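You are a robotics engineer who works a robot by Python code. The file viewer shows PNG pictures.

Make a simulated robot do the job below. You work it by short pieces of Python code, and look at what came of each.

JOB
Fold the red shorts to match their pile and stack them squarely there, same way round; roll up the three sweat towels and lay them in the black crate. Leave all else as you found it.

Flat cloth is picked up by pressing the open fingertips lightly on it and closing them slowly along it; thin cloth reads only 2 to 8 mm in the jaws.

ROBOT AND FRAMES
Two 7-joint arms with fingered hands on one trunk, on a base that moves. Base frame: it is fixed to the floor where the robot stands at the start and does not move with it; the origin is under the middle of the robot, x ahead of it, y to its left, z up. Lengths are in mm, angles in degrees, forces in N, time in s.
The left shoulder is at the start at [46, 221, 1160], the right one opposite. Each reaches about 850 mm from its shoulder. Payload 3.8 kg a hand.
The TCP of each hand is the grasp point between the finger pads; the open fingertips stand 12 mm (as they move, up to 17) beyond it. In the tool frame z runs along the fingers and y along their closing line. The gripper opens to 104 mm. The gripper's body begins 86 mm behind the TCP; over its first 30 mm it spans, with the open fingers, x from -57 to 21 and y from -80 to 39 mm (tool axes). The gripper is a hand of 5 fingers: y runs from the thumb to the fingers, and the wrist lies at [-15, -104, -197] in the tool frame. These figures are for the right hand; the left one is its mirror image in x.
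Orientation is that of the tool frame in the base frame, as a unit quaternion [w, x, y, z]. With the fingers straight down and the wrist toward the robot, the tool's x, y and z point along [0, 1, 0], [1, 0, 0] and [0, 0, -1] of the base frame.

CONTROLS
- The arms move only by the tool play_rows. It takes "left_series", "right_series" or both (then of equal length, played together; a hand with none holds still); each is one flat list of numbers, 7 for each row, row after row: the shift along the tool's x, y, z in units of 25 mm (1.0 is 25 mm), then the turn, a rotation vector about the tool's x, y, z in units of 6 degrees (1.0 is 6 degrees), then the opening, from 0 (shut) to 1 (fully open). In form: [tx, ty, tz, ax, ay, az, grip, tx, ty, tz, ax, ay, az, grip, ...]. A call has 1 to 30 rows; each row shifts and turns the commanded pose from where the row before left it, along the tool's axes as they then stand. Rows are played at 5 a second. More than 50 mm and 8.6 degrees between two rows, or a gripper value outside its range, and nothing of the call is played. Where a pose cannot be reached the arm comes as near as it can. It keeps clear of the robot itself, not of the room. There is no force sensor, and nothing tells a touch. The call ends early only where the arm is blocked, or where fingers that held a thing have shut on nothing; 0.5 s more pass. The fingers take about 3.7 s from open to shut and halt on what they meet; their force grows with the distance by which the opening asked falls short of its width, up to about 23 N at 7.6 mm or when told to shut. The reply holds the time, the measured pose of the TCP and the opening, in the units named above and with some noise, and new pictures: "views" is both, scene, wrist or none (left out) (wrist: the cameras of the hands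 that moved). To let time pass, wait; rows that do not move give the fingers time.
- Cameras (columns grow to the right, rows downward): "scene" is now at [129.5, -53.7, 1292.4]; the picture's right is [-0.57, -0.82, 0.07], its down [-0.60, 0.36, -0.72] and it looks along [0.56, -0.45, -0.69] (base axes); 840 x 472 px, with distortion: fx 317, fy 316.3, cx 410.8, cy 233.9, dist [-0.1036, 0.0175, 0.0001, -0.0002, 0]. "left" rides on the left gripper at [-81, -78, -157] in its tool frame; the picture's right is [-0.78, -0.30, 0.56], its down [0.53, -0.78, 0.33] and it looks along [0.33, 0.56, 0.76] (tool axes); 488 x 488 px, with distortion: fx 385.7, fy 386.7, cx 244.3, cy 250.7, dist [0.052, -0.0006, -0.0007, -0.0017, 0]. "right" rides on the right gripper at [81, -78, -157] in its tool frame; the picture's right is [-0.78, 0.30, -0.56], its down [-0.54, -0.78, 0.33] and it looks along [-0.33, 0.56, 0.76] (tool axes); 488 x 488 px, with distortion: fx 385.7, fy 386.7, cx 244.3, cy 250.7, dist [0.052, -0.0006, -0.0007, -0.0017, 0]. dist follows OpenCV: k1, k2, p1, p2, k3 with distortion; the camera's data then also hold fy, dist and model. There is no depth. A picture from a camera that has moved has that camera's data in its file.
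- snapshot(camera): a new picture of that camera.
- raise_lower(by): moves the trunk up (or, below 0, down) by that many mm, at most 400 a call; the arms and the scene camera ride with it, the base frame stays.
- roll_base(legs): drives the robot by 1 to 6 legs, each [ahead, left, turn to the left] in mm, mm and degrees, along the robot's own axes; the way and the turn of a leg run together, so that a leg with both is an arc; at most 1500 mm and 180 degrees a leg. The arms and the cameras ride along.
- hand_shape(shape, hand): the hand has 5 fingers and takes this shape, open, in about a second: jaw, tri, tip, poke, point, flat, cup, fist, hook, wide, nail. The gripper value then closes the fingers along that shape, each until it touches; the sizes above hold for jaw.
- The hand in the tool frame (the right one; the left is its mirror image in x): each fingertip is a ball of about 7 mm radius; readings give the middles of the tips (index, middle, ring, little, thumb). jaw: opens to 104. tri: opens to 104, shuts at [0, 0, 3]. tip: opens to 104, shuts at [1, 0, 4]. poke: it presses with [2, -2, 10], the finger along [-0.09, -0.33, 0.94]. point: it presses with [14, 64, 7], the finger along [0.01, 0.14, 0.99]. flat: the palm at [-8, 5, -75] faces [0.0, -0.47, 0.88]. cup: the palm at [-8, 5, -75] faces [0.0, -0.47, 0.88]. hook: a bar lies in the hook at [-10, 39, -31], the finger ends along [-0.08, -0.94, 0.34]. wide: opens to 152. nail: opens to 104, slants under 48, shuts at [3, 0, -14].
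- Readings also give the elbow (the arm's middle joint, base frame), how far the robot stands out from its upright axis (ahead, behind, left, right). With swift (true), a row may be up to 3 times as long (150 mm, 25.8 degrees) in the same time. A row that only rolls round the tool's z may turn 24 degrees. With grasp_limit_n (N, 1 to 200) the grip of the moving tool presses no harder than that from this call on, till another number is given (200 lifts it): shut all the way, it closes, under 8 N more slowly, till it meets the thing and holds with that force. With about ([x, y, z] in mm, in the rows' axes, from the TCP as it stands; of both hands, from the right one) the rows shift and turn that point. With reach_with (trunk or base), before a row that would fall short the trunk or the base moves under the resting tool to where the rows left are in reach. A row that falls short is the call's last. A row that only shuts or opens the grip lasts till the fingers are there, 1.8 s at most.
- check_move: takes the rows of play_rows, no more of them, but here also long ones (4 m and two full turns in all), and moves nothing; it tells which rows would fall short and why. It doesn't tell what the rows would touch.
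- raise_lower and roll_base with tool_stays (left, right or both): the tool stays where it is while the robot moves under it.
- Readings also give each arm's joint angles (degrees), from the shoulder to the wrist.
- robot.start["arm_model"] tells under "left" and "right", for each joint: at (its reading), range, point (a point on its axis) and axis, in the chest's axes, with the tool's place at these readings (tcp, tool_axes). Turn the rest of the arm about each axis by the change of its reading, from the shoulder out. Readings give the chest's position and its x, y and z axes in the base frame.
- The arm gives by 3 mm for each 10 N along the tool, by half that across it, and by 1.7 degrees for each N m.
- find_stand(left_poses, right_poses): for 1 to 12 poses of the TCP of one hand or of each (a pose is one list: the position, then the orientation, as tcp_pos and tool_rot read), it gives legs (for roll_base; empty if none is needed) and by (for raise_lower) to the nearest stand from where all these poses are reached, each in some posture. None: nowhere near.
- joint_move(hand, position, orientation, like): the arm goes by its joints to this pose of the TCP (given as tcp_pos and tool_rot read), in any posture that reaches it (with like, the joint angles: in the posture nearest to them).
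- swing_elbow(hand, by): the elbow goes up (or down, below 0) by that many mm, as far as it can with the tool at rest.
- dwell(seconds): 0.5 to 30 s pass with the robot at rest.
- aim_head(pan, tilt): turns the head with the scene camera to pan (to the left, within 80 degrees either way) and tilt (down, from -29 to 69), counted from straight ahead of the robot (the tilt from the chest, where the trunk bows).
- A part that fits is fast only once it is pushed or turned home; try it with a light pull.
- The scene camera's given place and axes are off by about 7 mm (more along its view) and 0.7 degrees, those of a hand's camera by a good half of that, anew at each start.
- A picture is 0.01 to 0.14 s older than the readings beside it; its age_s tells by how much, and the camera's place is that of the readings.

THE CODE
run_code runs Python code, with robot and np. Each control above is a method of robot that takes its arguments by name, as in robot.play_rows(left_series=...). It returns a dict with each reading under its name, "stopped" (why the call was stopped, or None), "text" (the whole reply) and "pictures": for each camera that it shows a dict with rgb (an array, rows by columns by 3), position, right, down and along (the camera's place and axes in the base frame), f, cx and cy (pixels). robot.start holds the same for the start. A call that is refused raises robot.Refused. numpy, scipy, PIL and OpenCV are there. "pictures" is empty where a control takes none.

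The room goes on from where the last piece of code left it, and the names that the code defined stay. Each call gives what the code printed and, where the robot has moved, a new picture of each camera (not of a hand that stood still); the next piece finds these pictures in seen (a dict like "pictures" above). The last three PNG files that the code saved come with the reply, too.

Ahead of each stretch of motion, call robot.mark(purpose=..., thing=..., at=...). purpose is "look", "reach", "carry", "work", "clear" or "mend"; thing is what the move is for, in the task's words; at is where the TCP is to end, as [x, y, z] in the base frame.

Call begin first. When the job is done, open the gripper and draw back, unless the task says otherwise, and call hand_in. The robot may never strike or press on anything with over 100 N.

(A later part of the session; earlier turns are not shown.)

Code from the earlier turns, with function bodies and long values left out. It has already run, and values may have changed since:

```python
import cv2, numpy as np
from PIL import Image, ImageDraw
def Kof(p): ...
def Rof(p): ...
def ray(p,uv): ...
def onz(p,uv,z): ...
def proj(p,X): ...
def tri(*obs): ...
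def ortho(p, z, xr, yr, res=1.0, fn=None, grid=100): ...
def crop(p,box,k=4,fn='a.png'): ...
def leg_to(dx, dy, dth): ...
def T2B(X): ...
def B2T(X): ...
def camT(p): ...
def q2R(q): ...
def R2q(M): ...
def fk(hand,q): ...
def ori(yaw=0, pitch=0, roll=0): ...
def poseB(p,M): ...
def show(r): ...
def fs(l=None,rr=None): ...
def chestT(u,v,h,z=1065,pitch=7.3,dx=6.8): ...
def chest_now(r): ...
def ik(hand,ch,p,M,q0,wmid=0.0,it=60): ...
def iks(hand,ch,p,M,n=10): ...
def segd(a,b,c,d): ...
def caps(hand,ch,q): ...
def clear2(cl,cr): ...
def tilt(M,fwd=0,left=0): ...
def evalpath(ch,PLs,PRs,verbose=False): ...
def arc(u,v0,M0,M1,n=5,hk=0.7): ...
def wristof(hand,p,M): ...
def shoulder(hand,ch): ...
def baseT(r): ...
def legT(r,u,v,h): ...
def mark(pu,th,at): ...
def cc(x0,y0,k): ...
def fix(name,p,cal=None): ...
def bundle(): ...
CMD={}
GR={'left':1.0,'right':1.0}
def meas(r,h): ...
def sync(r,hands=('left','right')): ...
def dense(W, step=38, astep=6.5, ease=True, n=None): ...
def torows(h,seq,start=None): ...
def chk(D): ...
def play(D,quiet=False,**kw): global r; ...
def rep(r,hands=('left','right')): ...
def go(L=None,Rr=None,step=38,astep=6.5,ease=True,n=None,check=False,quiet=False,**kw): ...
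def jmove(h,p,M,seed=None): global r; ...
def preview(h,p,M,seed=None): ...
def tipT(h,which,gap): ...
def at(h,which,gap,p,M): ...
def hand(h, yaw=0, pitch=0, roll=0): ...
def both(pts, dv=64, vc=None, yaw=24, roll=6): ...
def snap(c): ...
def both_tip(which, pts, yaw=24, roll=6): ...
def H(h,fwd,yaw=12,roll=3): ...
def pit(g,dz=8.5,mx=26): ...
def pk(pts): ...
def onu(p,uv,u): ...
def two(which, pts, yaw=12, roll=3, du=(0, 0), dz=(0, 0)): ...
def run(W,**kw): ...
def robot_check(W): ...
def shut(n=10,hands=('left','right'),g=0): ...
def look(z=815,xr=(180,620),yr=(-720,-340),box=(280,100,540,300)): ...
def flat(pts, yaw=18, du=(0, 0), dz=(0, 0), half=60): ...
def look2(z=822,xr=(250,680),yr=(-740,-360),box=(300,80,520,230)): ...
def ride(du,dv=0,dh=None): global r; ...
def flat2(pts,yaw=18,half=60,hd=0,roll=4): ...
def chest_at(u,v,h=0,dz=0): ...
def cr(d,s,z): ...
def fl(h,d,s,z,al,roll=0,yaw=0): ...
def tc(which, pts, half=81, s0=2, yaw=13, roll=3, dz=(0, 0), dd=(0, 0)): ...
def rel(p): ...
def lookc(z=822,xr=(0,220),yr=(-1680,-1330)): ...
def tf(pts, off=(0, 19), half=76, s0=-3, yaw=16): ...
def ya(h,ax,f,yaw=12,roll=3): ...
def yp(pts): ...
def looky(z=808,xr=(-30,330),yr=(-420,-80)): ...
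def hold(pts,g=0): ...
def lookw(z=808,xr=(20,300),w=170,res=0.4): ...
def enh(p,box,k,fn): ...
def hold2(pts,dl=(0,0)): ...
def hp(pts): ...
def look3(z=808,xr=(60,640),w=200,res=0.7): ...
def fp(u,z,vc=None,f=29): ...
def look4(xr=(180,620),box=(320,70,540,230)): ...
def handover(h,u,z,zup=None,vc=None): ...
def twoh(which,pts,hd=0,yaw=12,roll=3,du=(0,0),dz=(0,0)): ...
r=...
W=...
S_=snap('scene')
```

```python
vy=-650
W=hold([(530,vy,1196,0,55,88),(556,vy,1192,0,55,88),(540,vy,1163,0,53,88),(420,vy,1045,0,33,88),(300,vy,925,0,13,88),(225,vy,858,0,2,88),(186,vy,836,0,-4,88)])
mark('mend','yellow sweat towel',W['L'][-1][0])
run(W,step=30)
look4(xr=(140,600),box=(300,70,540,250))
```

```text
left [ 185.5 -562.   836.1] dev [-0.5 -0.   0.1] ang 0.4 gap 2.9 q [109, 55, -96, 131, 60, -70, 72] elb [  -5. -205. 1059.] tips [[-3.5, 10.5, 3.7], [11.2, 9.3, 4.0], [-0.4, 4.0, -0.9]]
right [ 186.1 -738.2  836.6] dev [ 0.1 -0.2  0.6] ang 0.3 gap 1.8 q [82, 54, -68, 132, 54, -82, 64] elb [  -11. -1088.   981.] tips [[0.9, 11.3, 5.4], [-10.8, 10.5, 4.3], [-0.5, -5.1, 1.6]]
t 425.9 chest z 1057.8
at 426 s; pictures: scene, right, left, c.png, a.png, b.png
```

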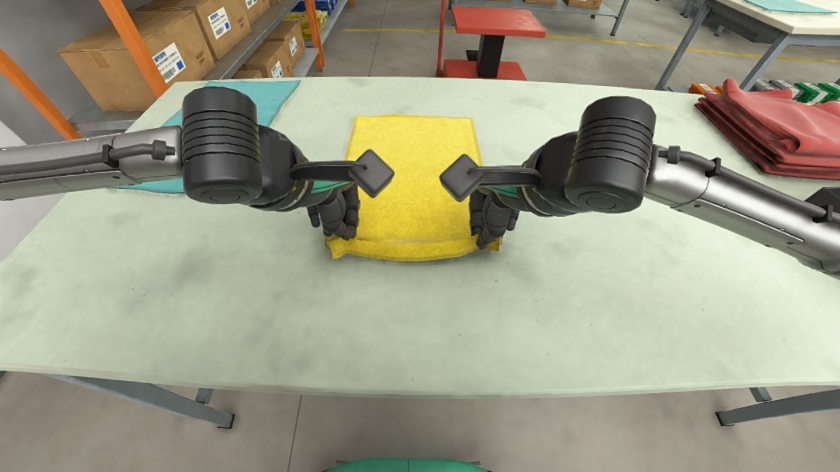

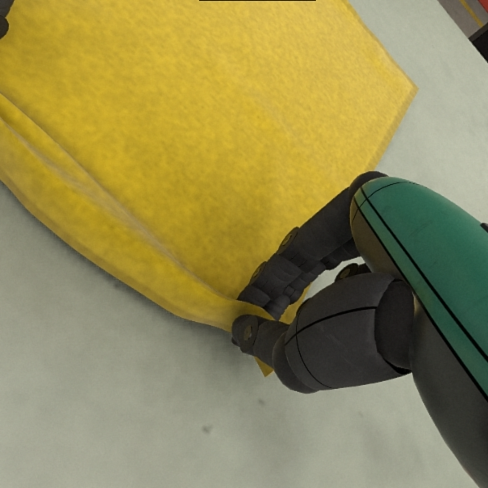

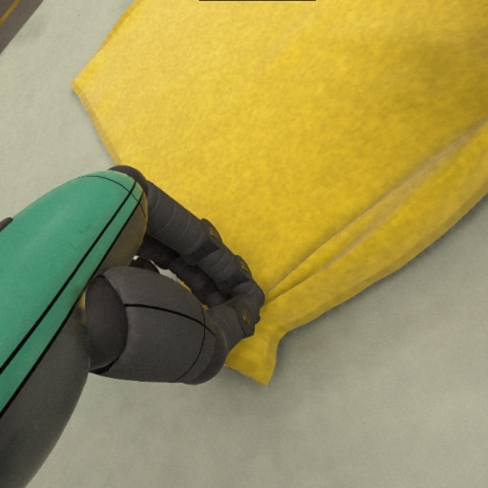

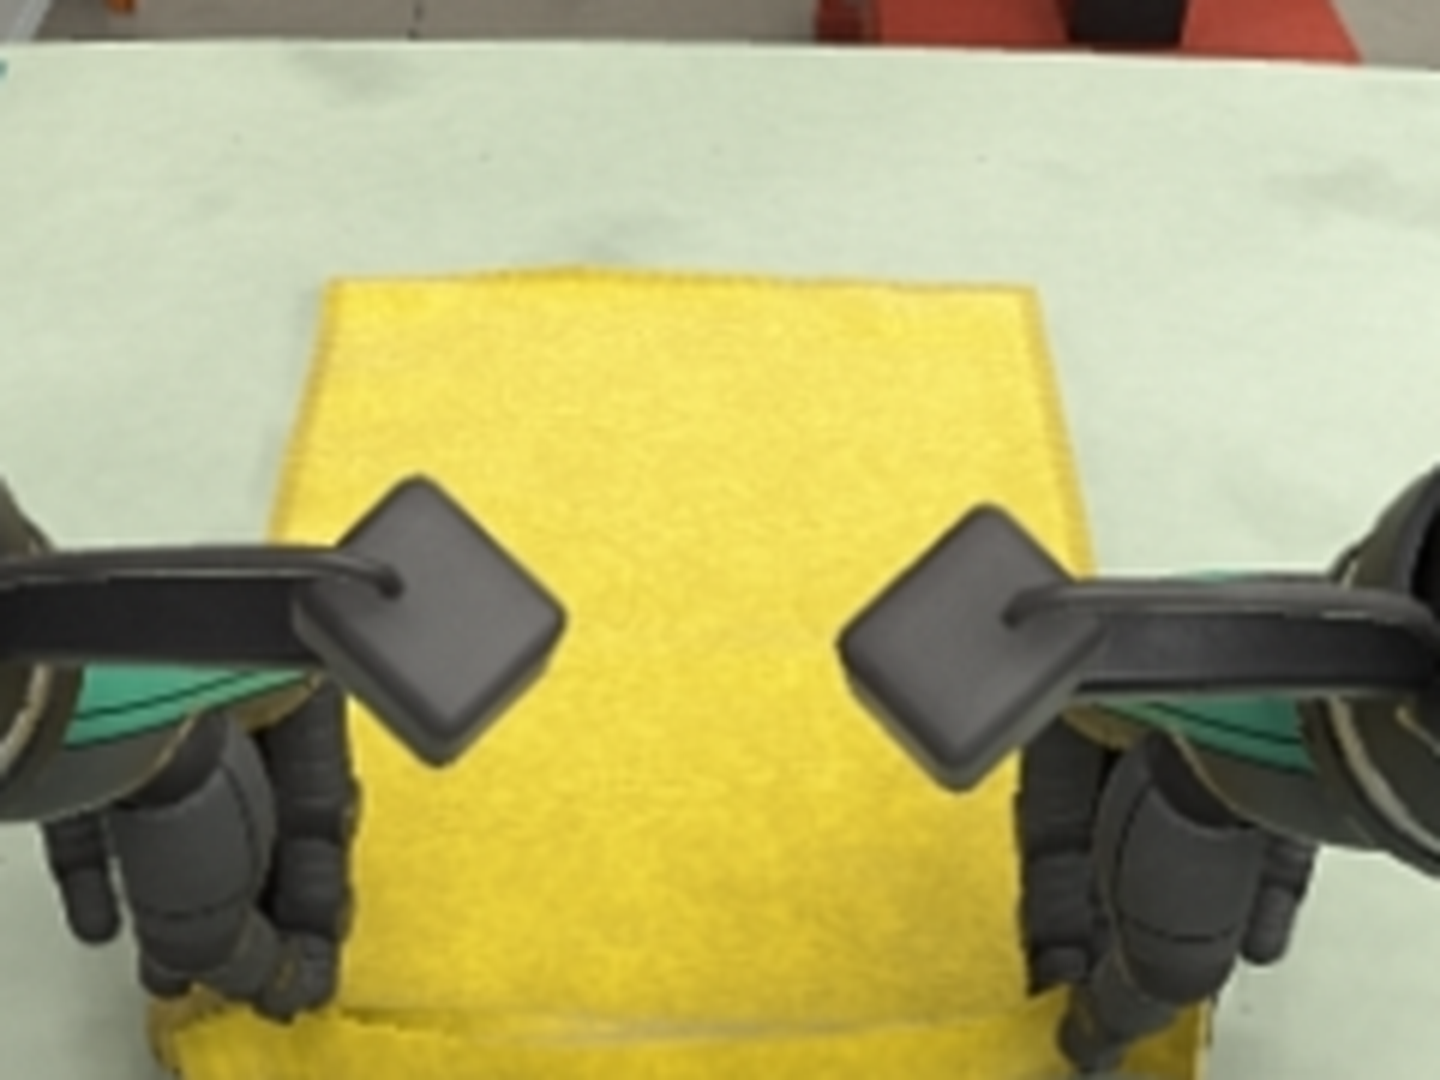

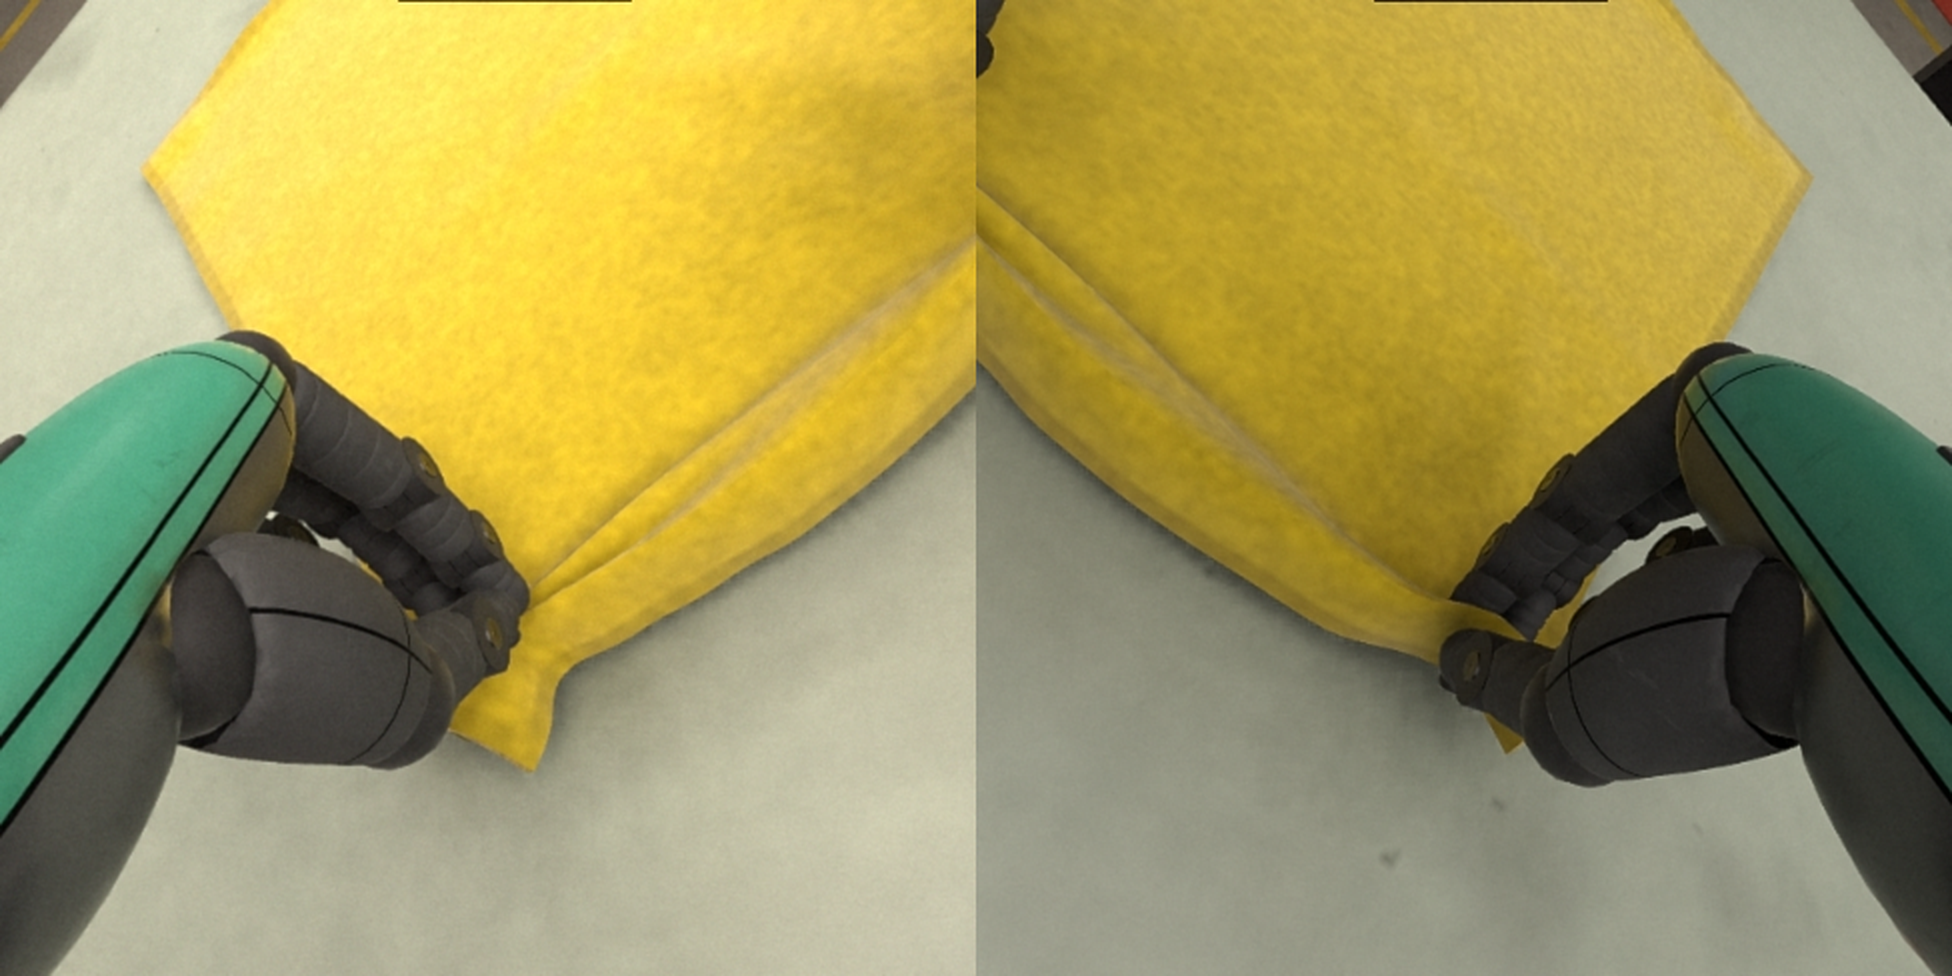

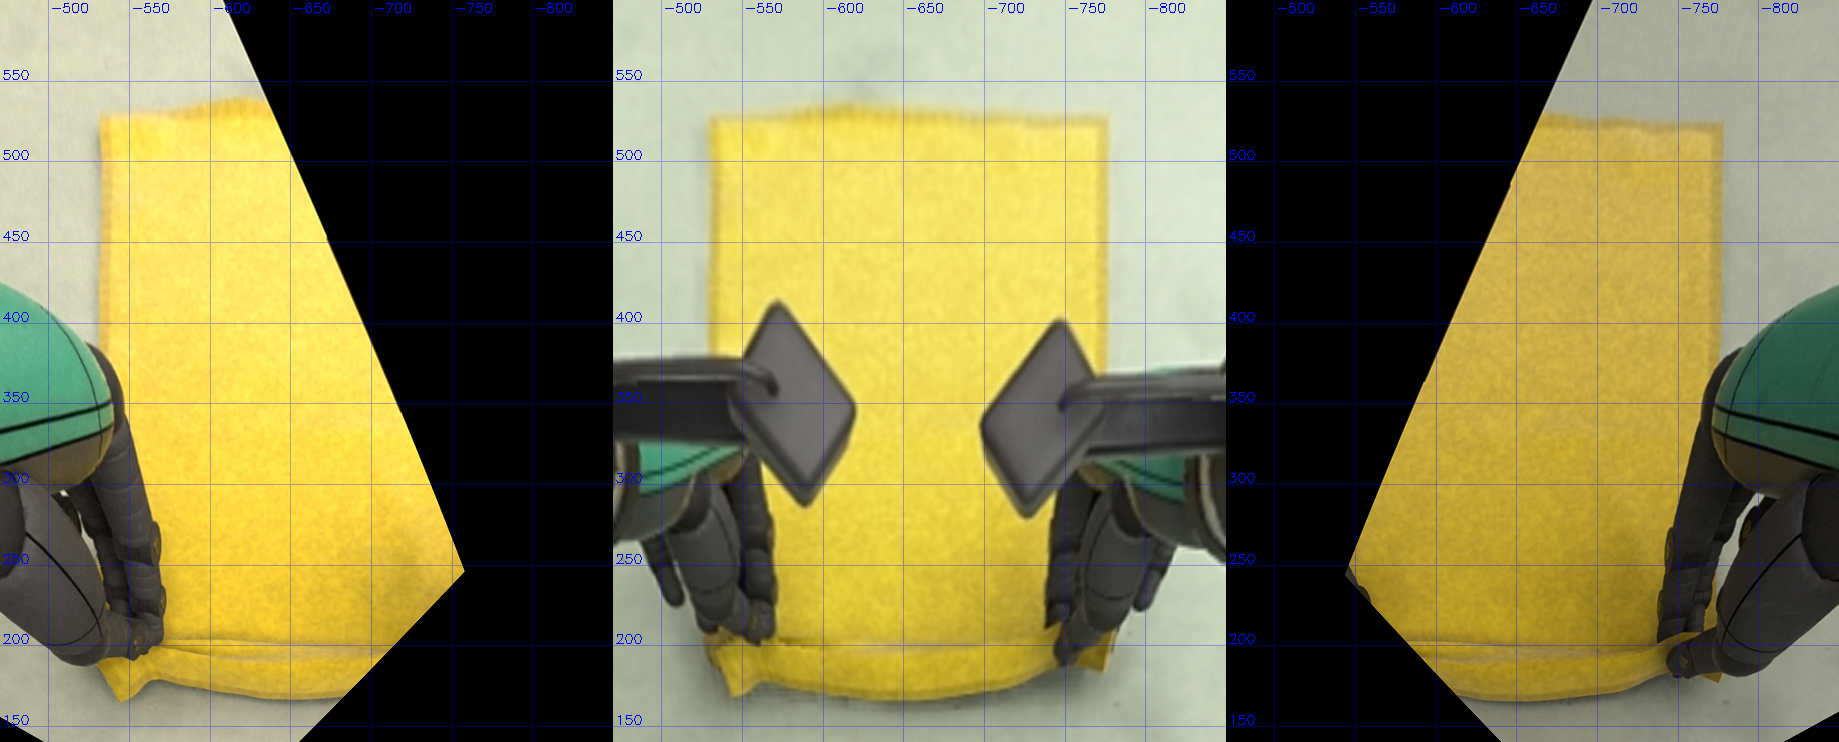

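```python
W=hold([(198,vy,848,0,-10,88),(226,vy,850,0,-20,88),(250,vy,837,0,-26,88),(260,vy,826,0,-26,88)])
mark('work','yellow sweat towel',W['L'][-1][0])
run(W,step=24)
look4(xr=(140,420),box=(300,120,540,280))
```

```text
left [ 260.  -562.2  826.1] dev [ 0.  -0.2  0.1] ang 0.4 gap 2.9 q [108, 40, -93, 95, 89, -75, 47] elb [  48. -263. 1055.] tips [[-3.5, 10.5, 3.7], [11.2, 9.3, 4.0], [-0.4, 4.0, -0.9]]
right [ 260.4 -738.1  826.1] dev [ 0.4 -0.1  0.1] ang 0.4 gap 0.0 q [87, 38, -68, 95, 75, -88, 44] elb [   44. -1027.   982.] tips [[10.5, 5.9, 4.3], [-11.6, 8.8, 4.5], [0.0, -4.7, 2.0]]
t 427.5 chest z 1057.4
at 428 s; pictures: scene, right, left, c.png, a.png, b.png
```

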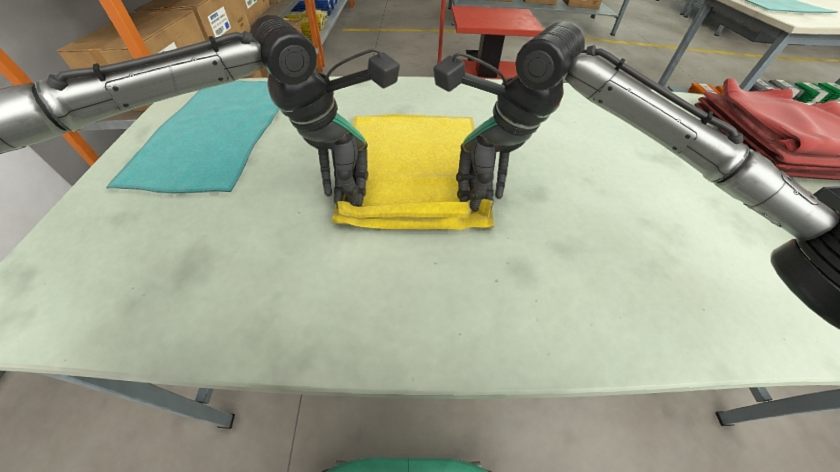

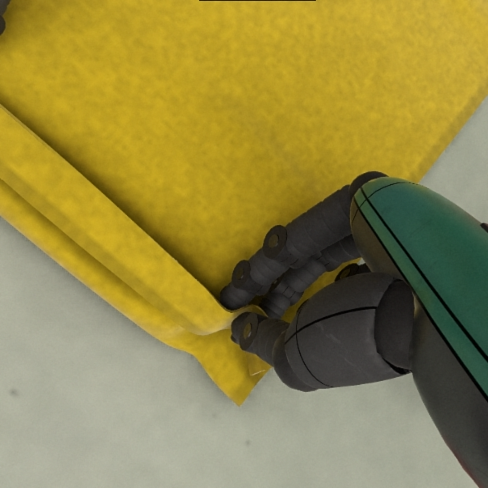

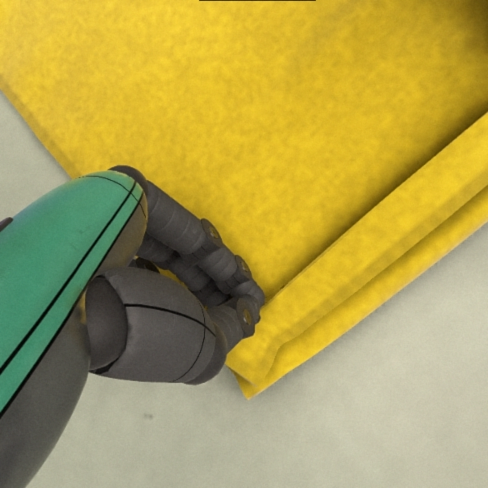

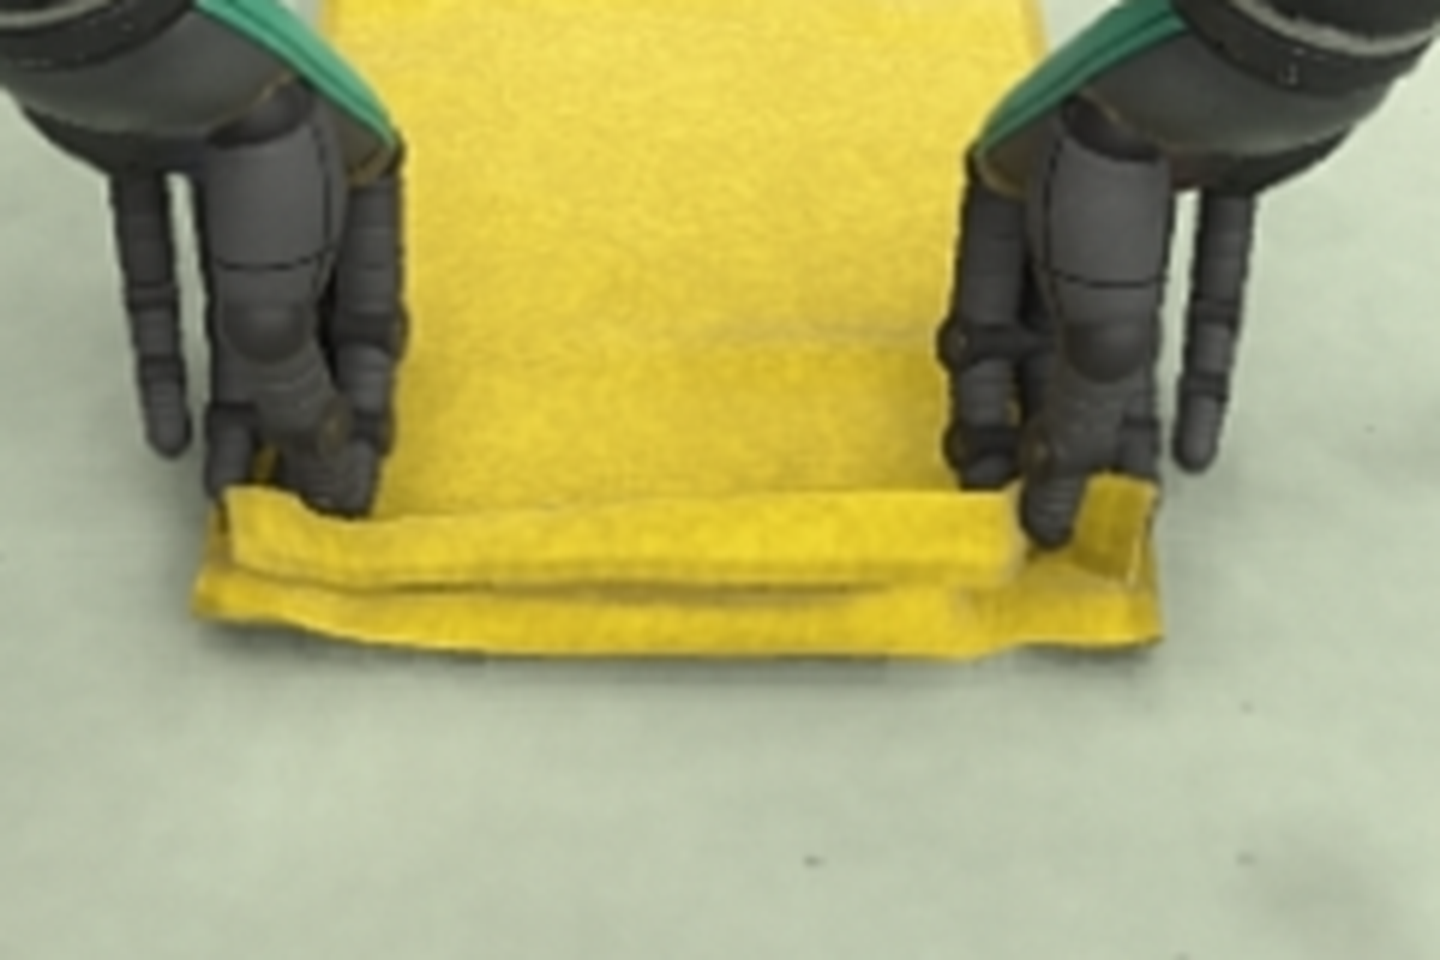

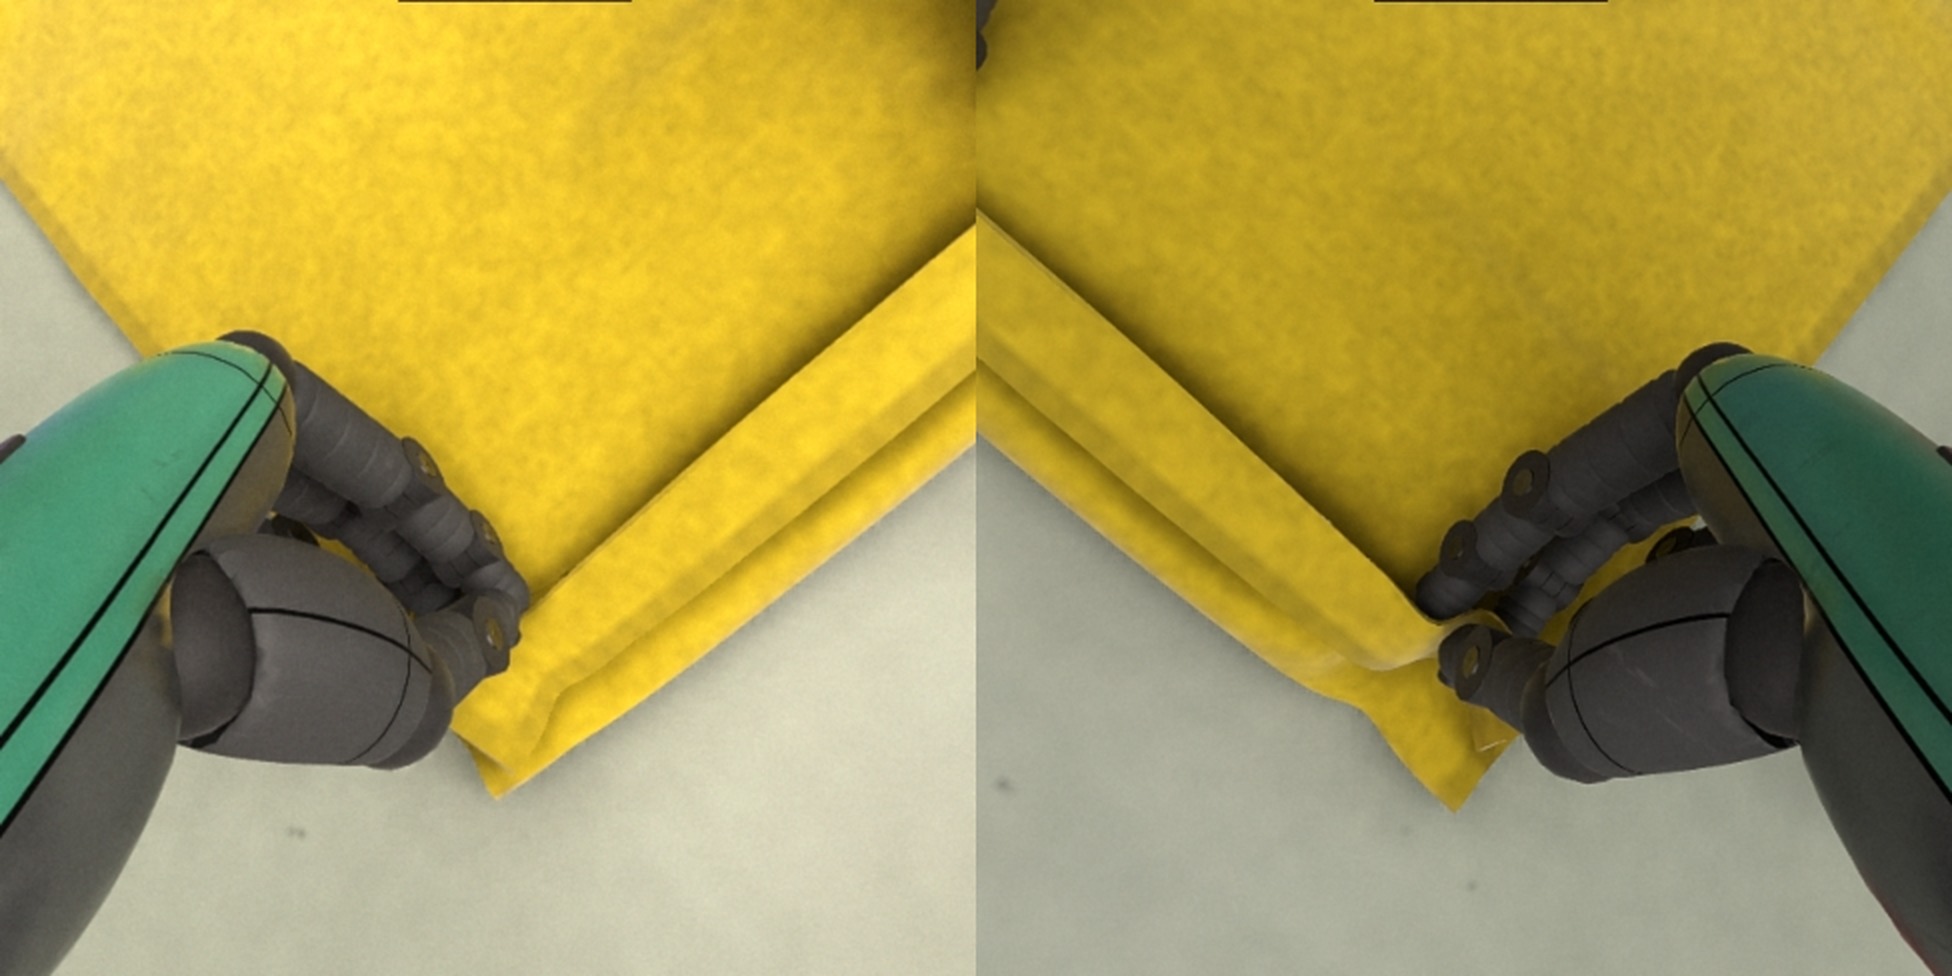

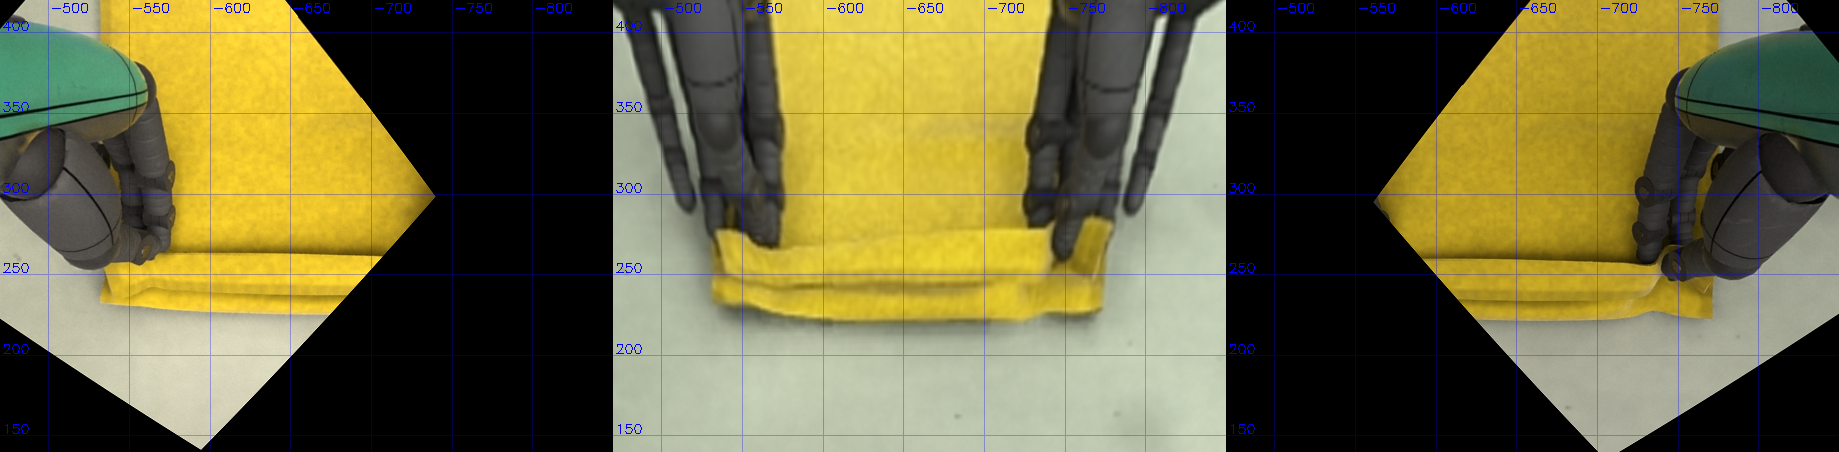

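```python
W=twoh('thumb',[(252,vy,89,830,-21,16),(246,vy,90,829,-10,30),(250,vy,91,824.5,0,36),(268,vy,91,823,6,38),(288,vy,91,824,10,42),(296,vy,92,848,14,56),(262,vy,94,866,22,70)])
mark('clear','yellow sweat towel',W['L'][-1][0])
run(W,step=22)
look4(xr=(160,440),box=(300,120,540,280))
```

```text
left [ 298.7 -564.8  884.2] dev [-0.3 -0.2 -0.1] ang 0.2 gap 70.6 q [109, 52, -97, 124, 33, -63, 76] elb [   8. -216. 1057.] tips [[-6.4, 42.7, 4.3], [11.4, 42.0, 3.9], [0.4, -42.8, 3.2]]
right [ 299.5 -735.9  884.3] dev [ 0.5 -0.4  0. ] ang 0.3 gap 70.2 q [84, 51, -70, 124, 29, -70, 62] elb [    1. -1077.   980.] tips [[6.5, 42.1, 4.1], [-11.6, 42.0, 4.6], [0.2, -43.1, 3.1]]
t 431.3 chest z 1057.0
at 431 s; pictures: scene, right, left, c.png, a.png, b.png
```

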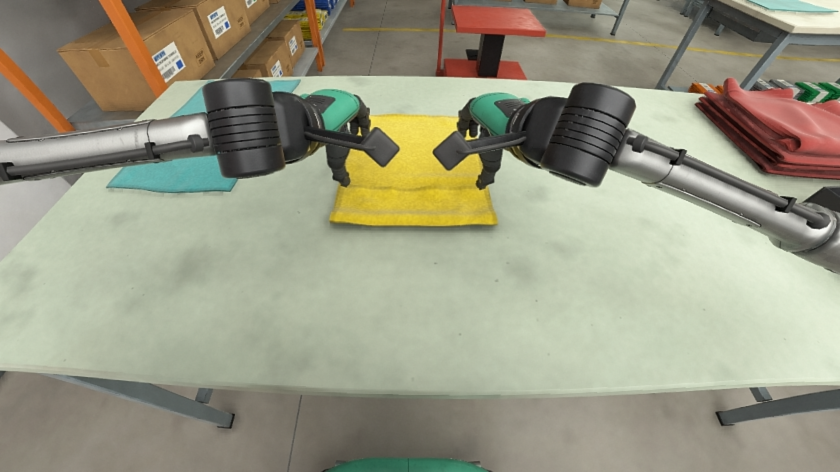

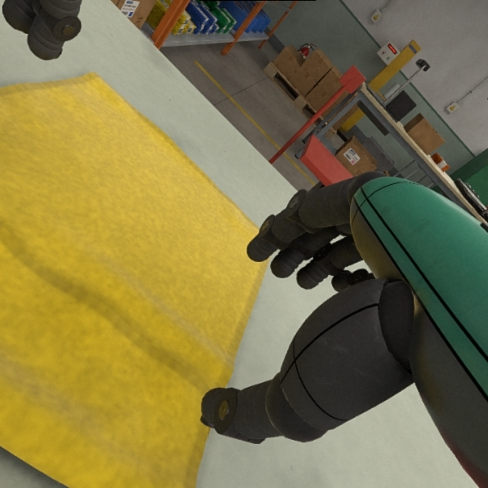

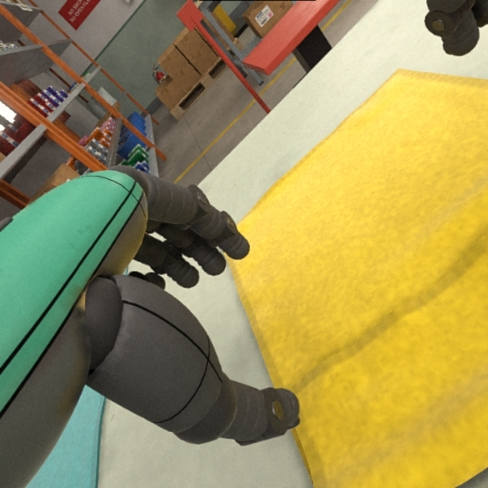

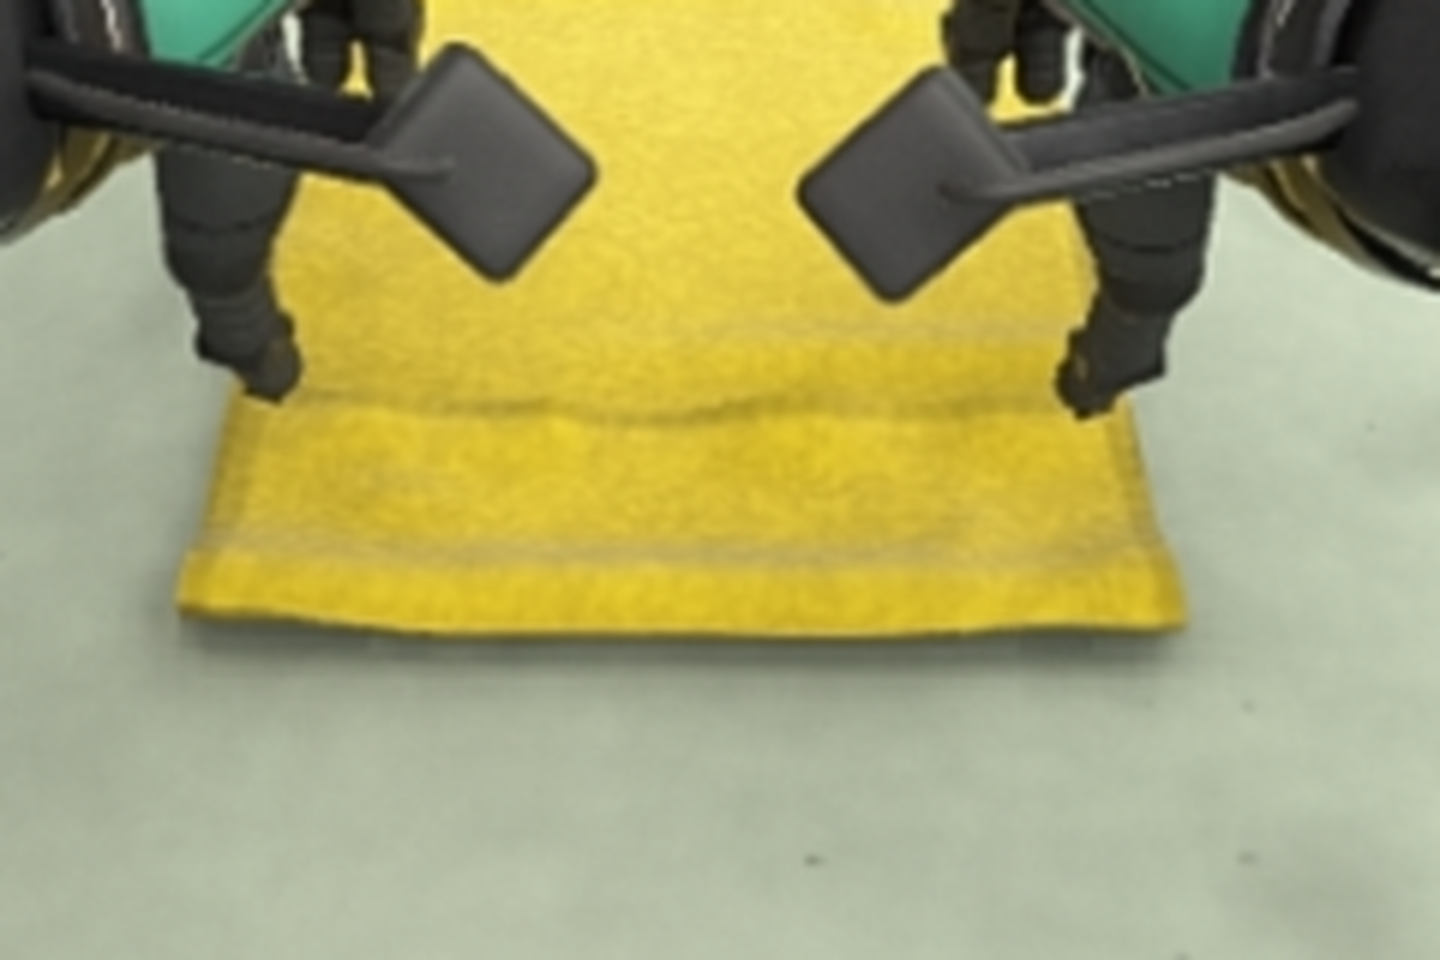

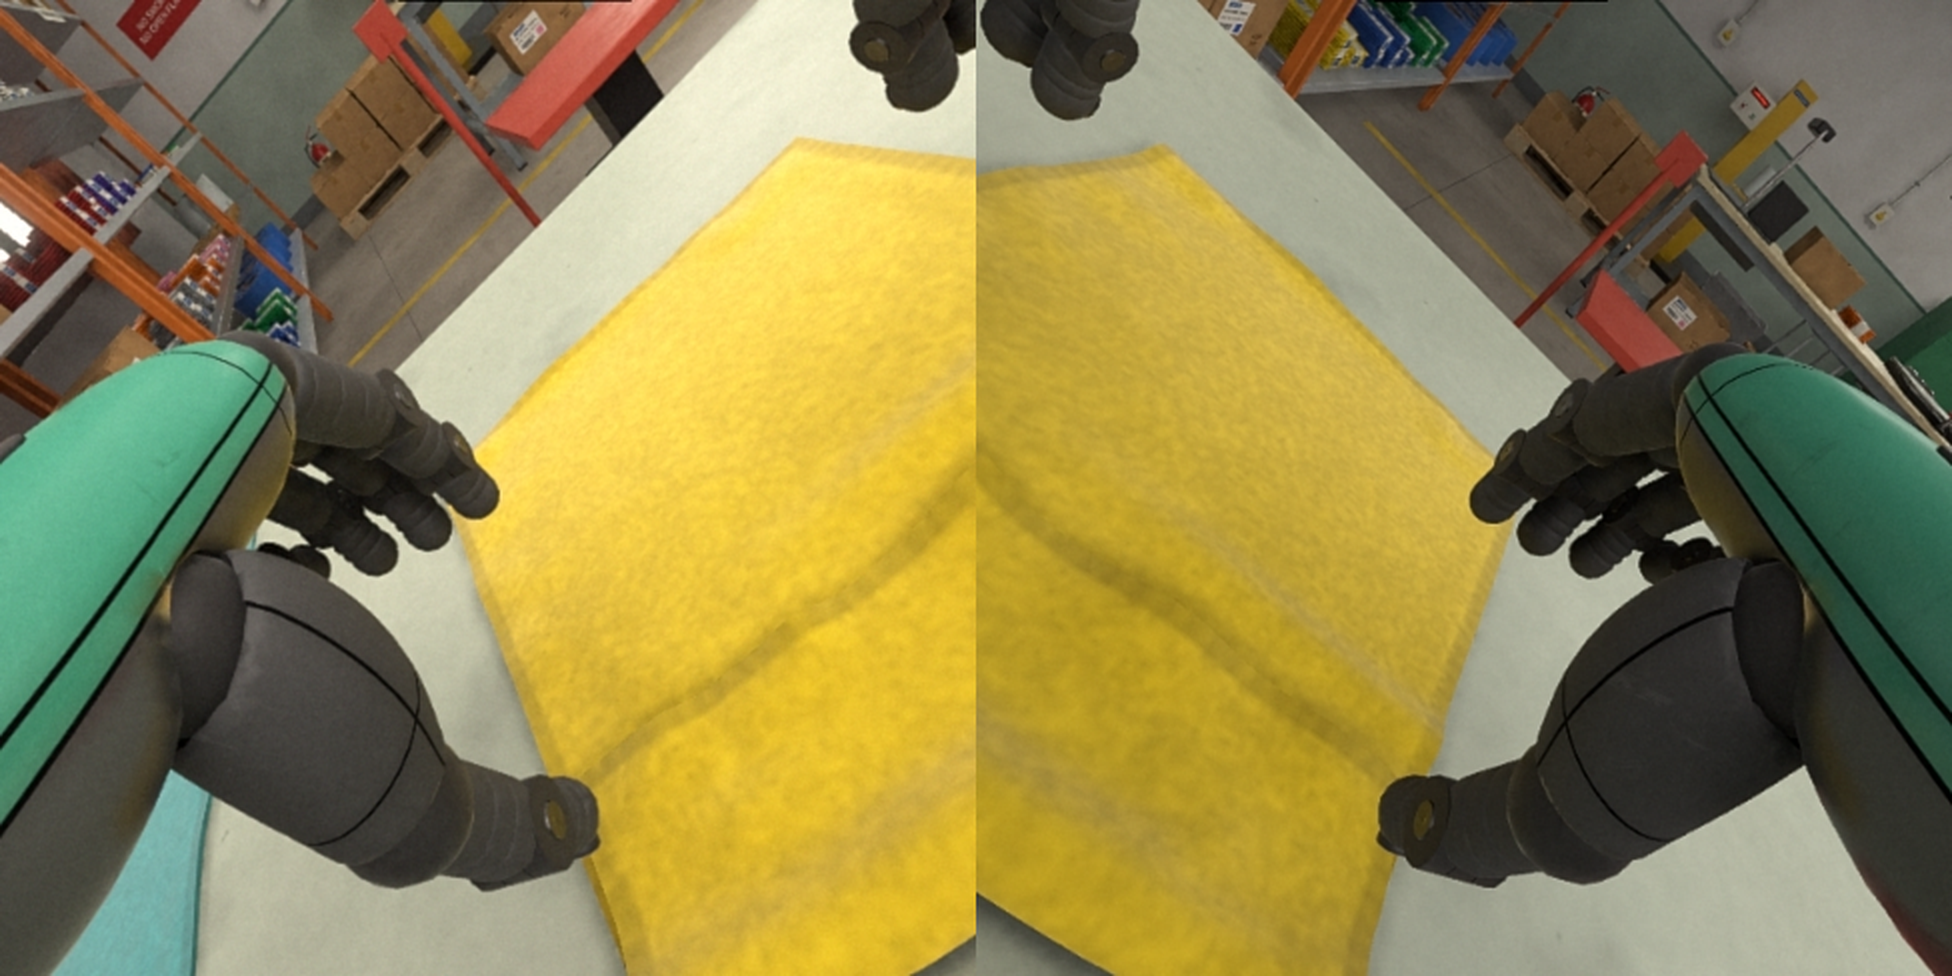

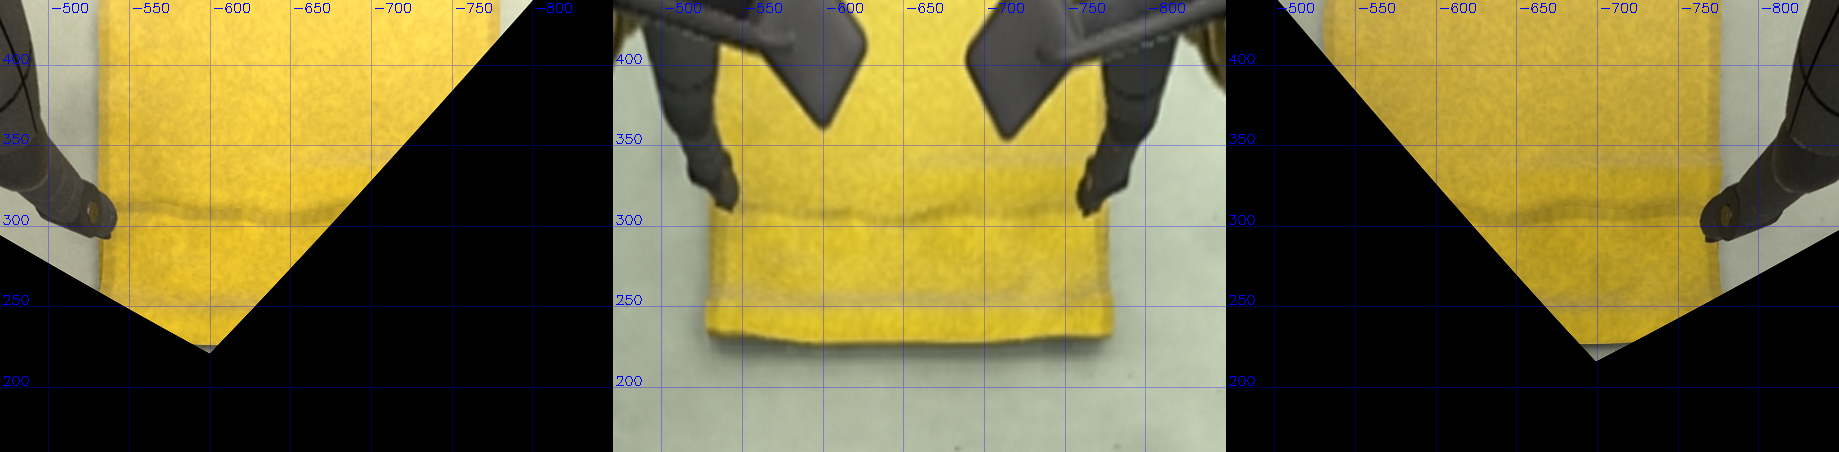

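```python
mark('reach','yellow sweat towel',[263,-651,824])
r=robot.hand_shape(shape='flat',hand='left'); r=robot.hand_shape(shape='flat',hand='right'); GR['left']=GR['right']=1.0
vy=-651.5; HD=0
def fp(u,z,vc=None,f=29,d=0): return (u-d,u+d,vy if vc is None else vc,z,f)
W=flat2([fp(300,880),fp(266,842),fp(263,824)])
run(W)
W=flat2([fp(315,825),fp(373,826.5)])
mark('work','yellow sweat towel',W['L'][-1][0])
run(W,step=16)
look4(xr=(180,460),box=(300,100,540,260))
```

```text
left [ 177.7 -580.7  757.6] dev [-0.8 -0.1  0.2] ang 0.1 gap 0.0 q [85, 59, -110, 139, -16, -63, 100] elb [ -36. -190.  980.] tips [[-11.8, 95.1, -24.4], [11.7, 106.5, -19.9], [-39.9, 57.7, -47.1]]
right [ 177.8 -722.7  757.1] dev [-0.7 -0.2 -0.3] ang 0.2 gap 96.1 q [57, 62, -82, 139, -16, -58, 86] elb [  -85. -1114.   930.] tips [[11.4, 95.7, -24.3], [-10.6, 105.2, -19.0], [39.8, 57.9, -47.2]]
t 435.0 chest z 1058.3
left [ 287.8 -580.6  759.6] dev [-0.7 -0.1 -0.3] ang 0.2 gap 0.0 q [92, 52, -106, 120, -5, -50, 98] elb [  -1. -214.  993.] tips [[-11.8, 95.1, -24.4], [11.7, 106.5, -19.9], [-39.9, 57.7, -47.1]]
right [ 288.4 -722.8  760.2] dev [-0.1 -0.4  0.3] ang 0.2 gap 96.1 q [67, 54, -79, 120, -2, -48, 80] elb [  -39. -1088.   930.] tips [[11.4, 95.7, -24.3], [-10.6, 105.2, -19.0], [39.8, 57.9, -47.2]]
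t 437.5 chest z 1057.3
at 437 s; pictures: scene, right, left, c.png, a.png, b.png
```

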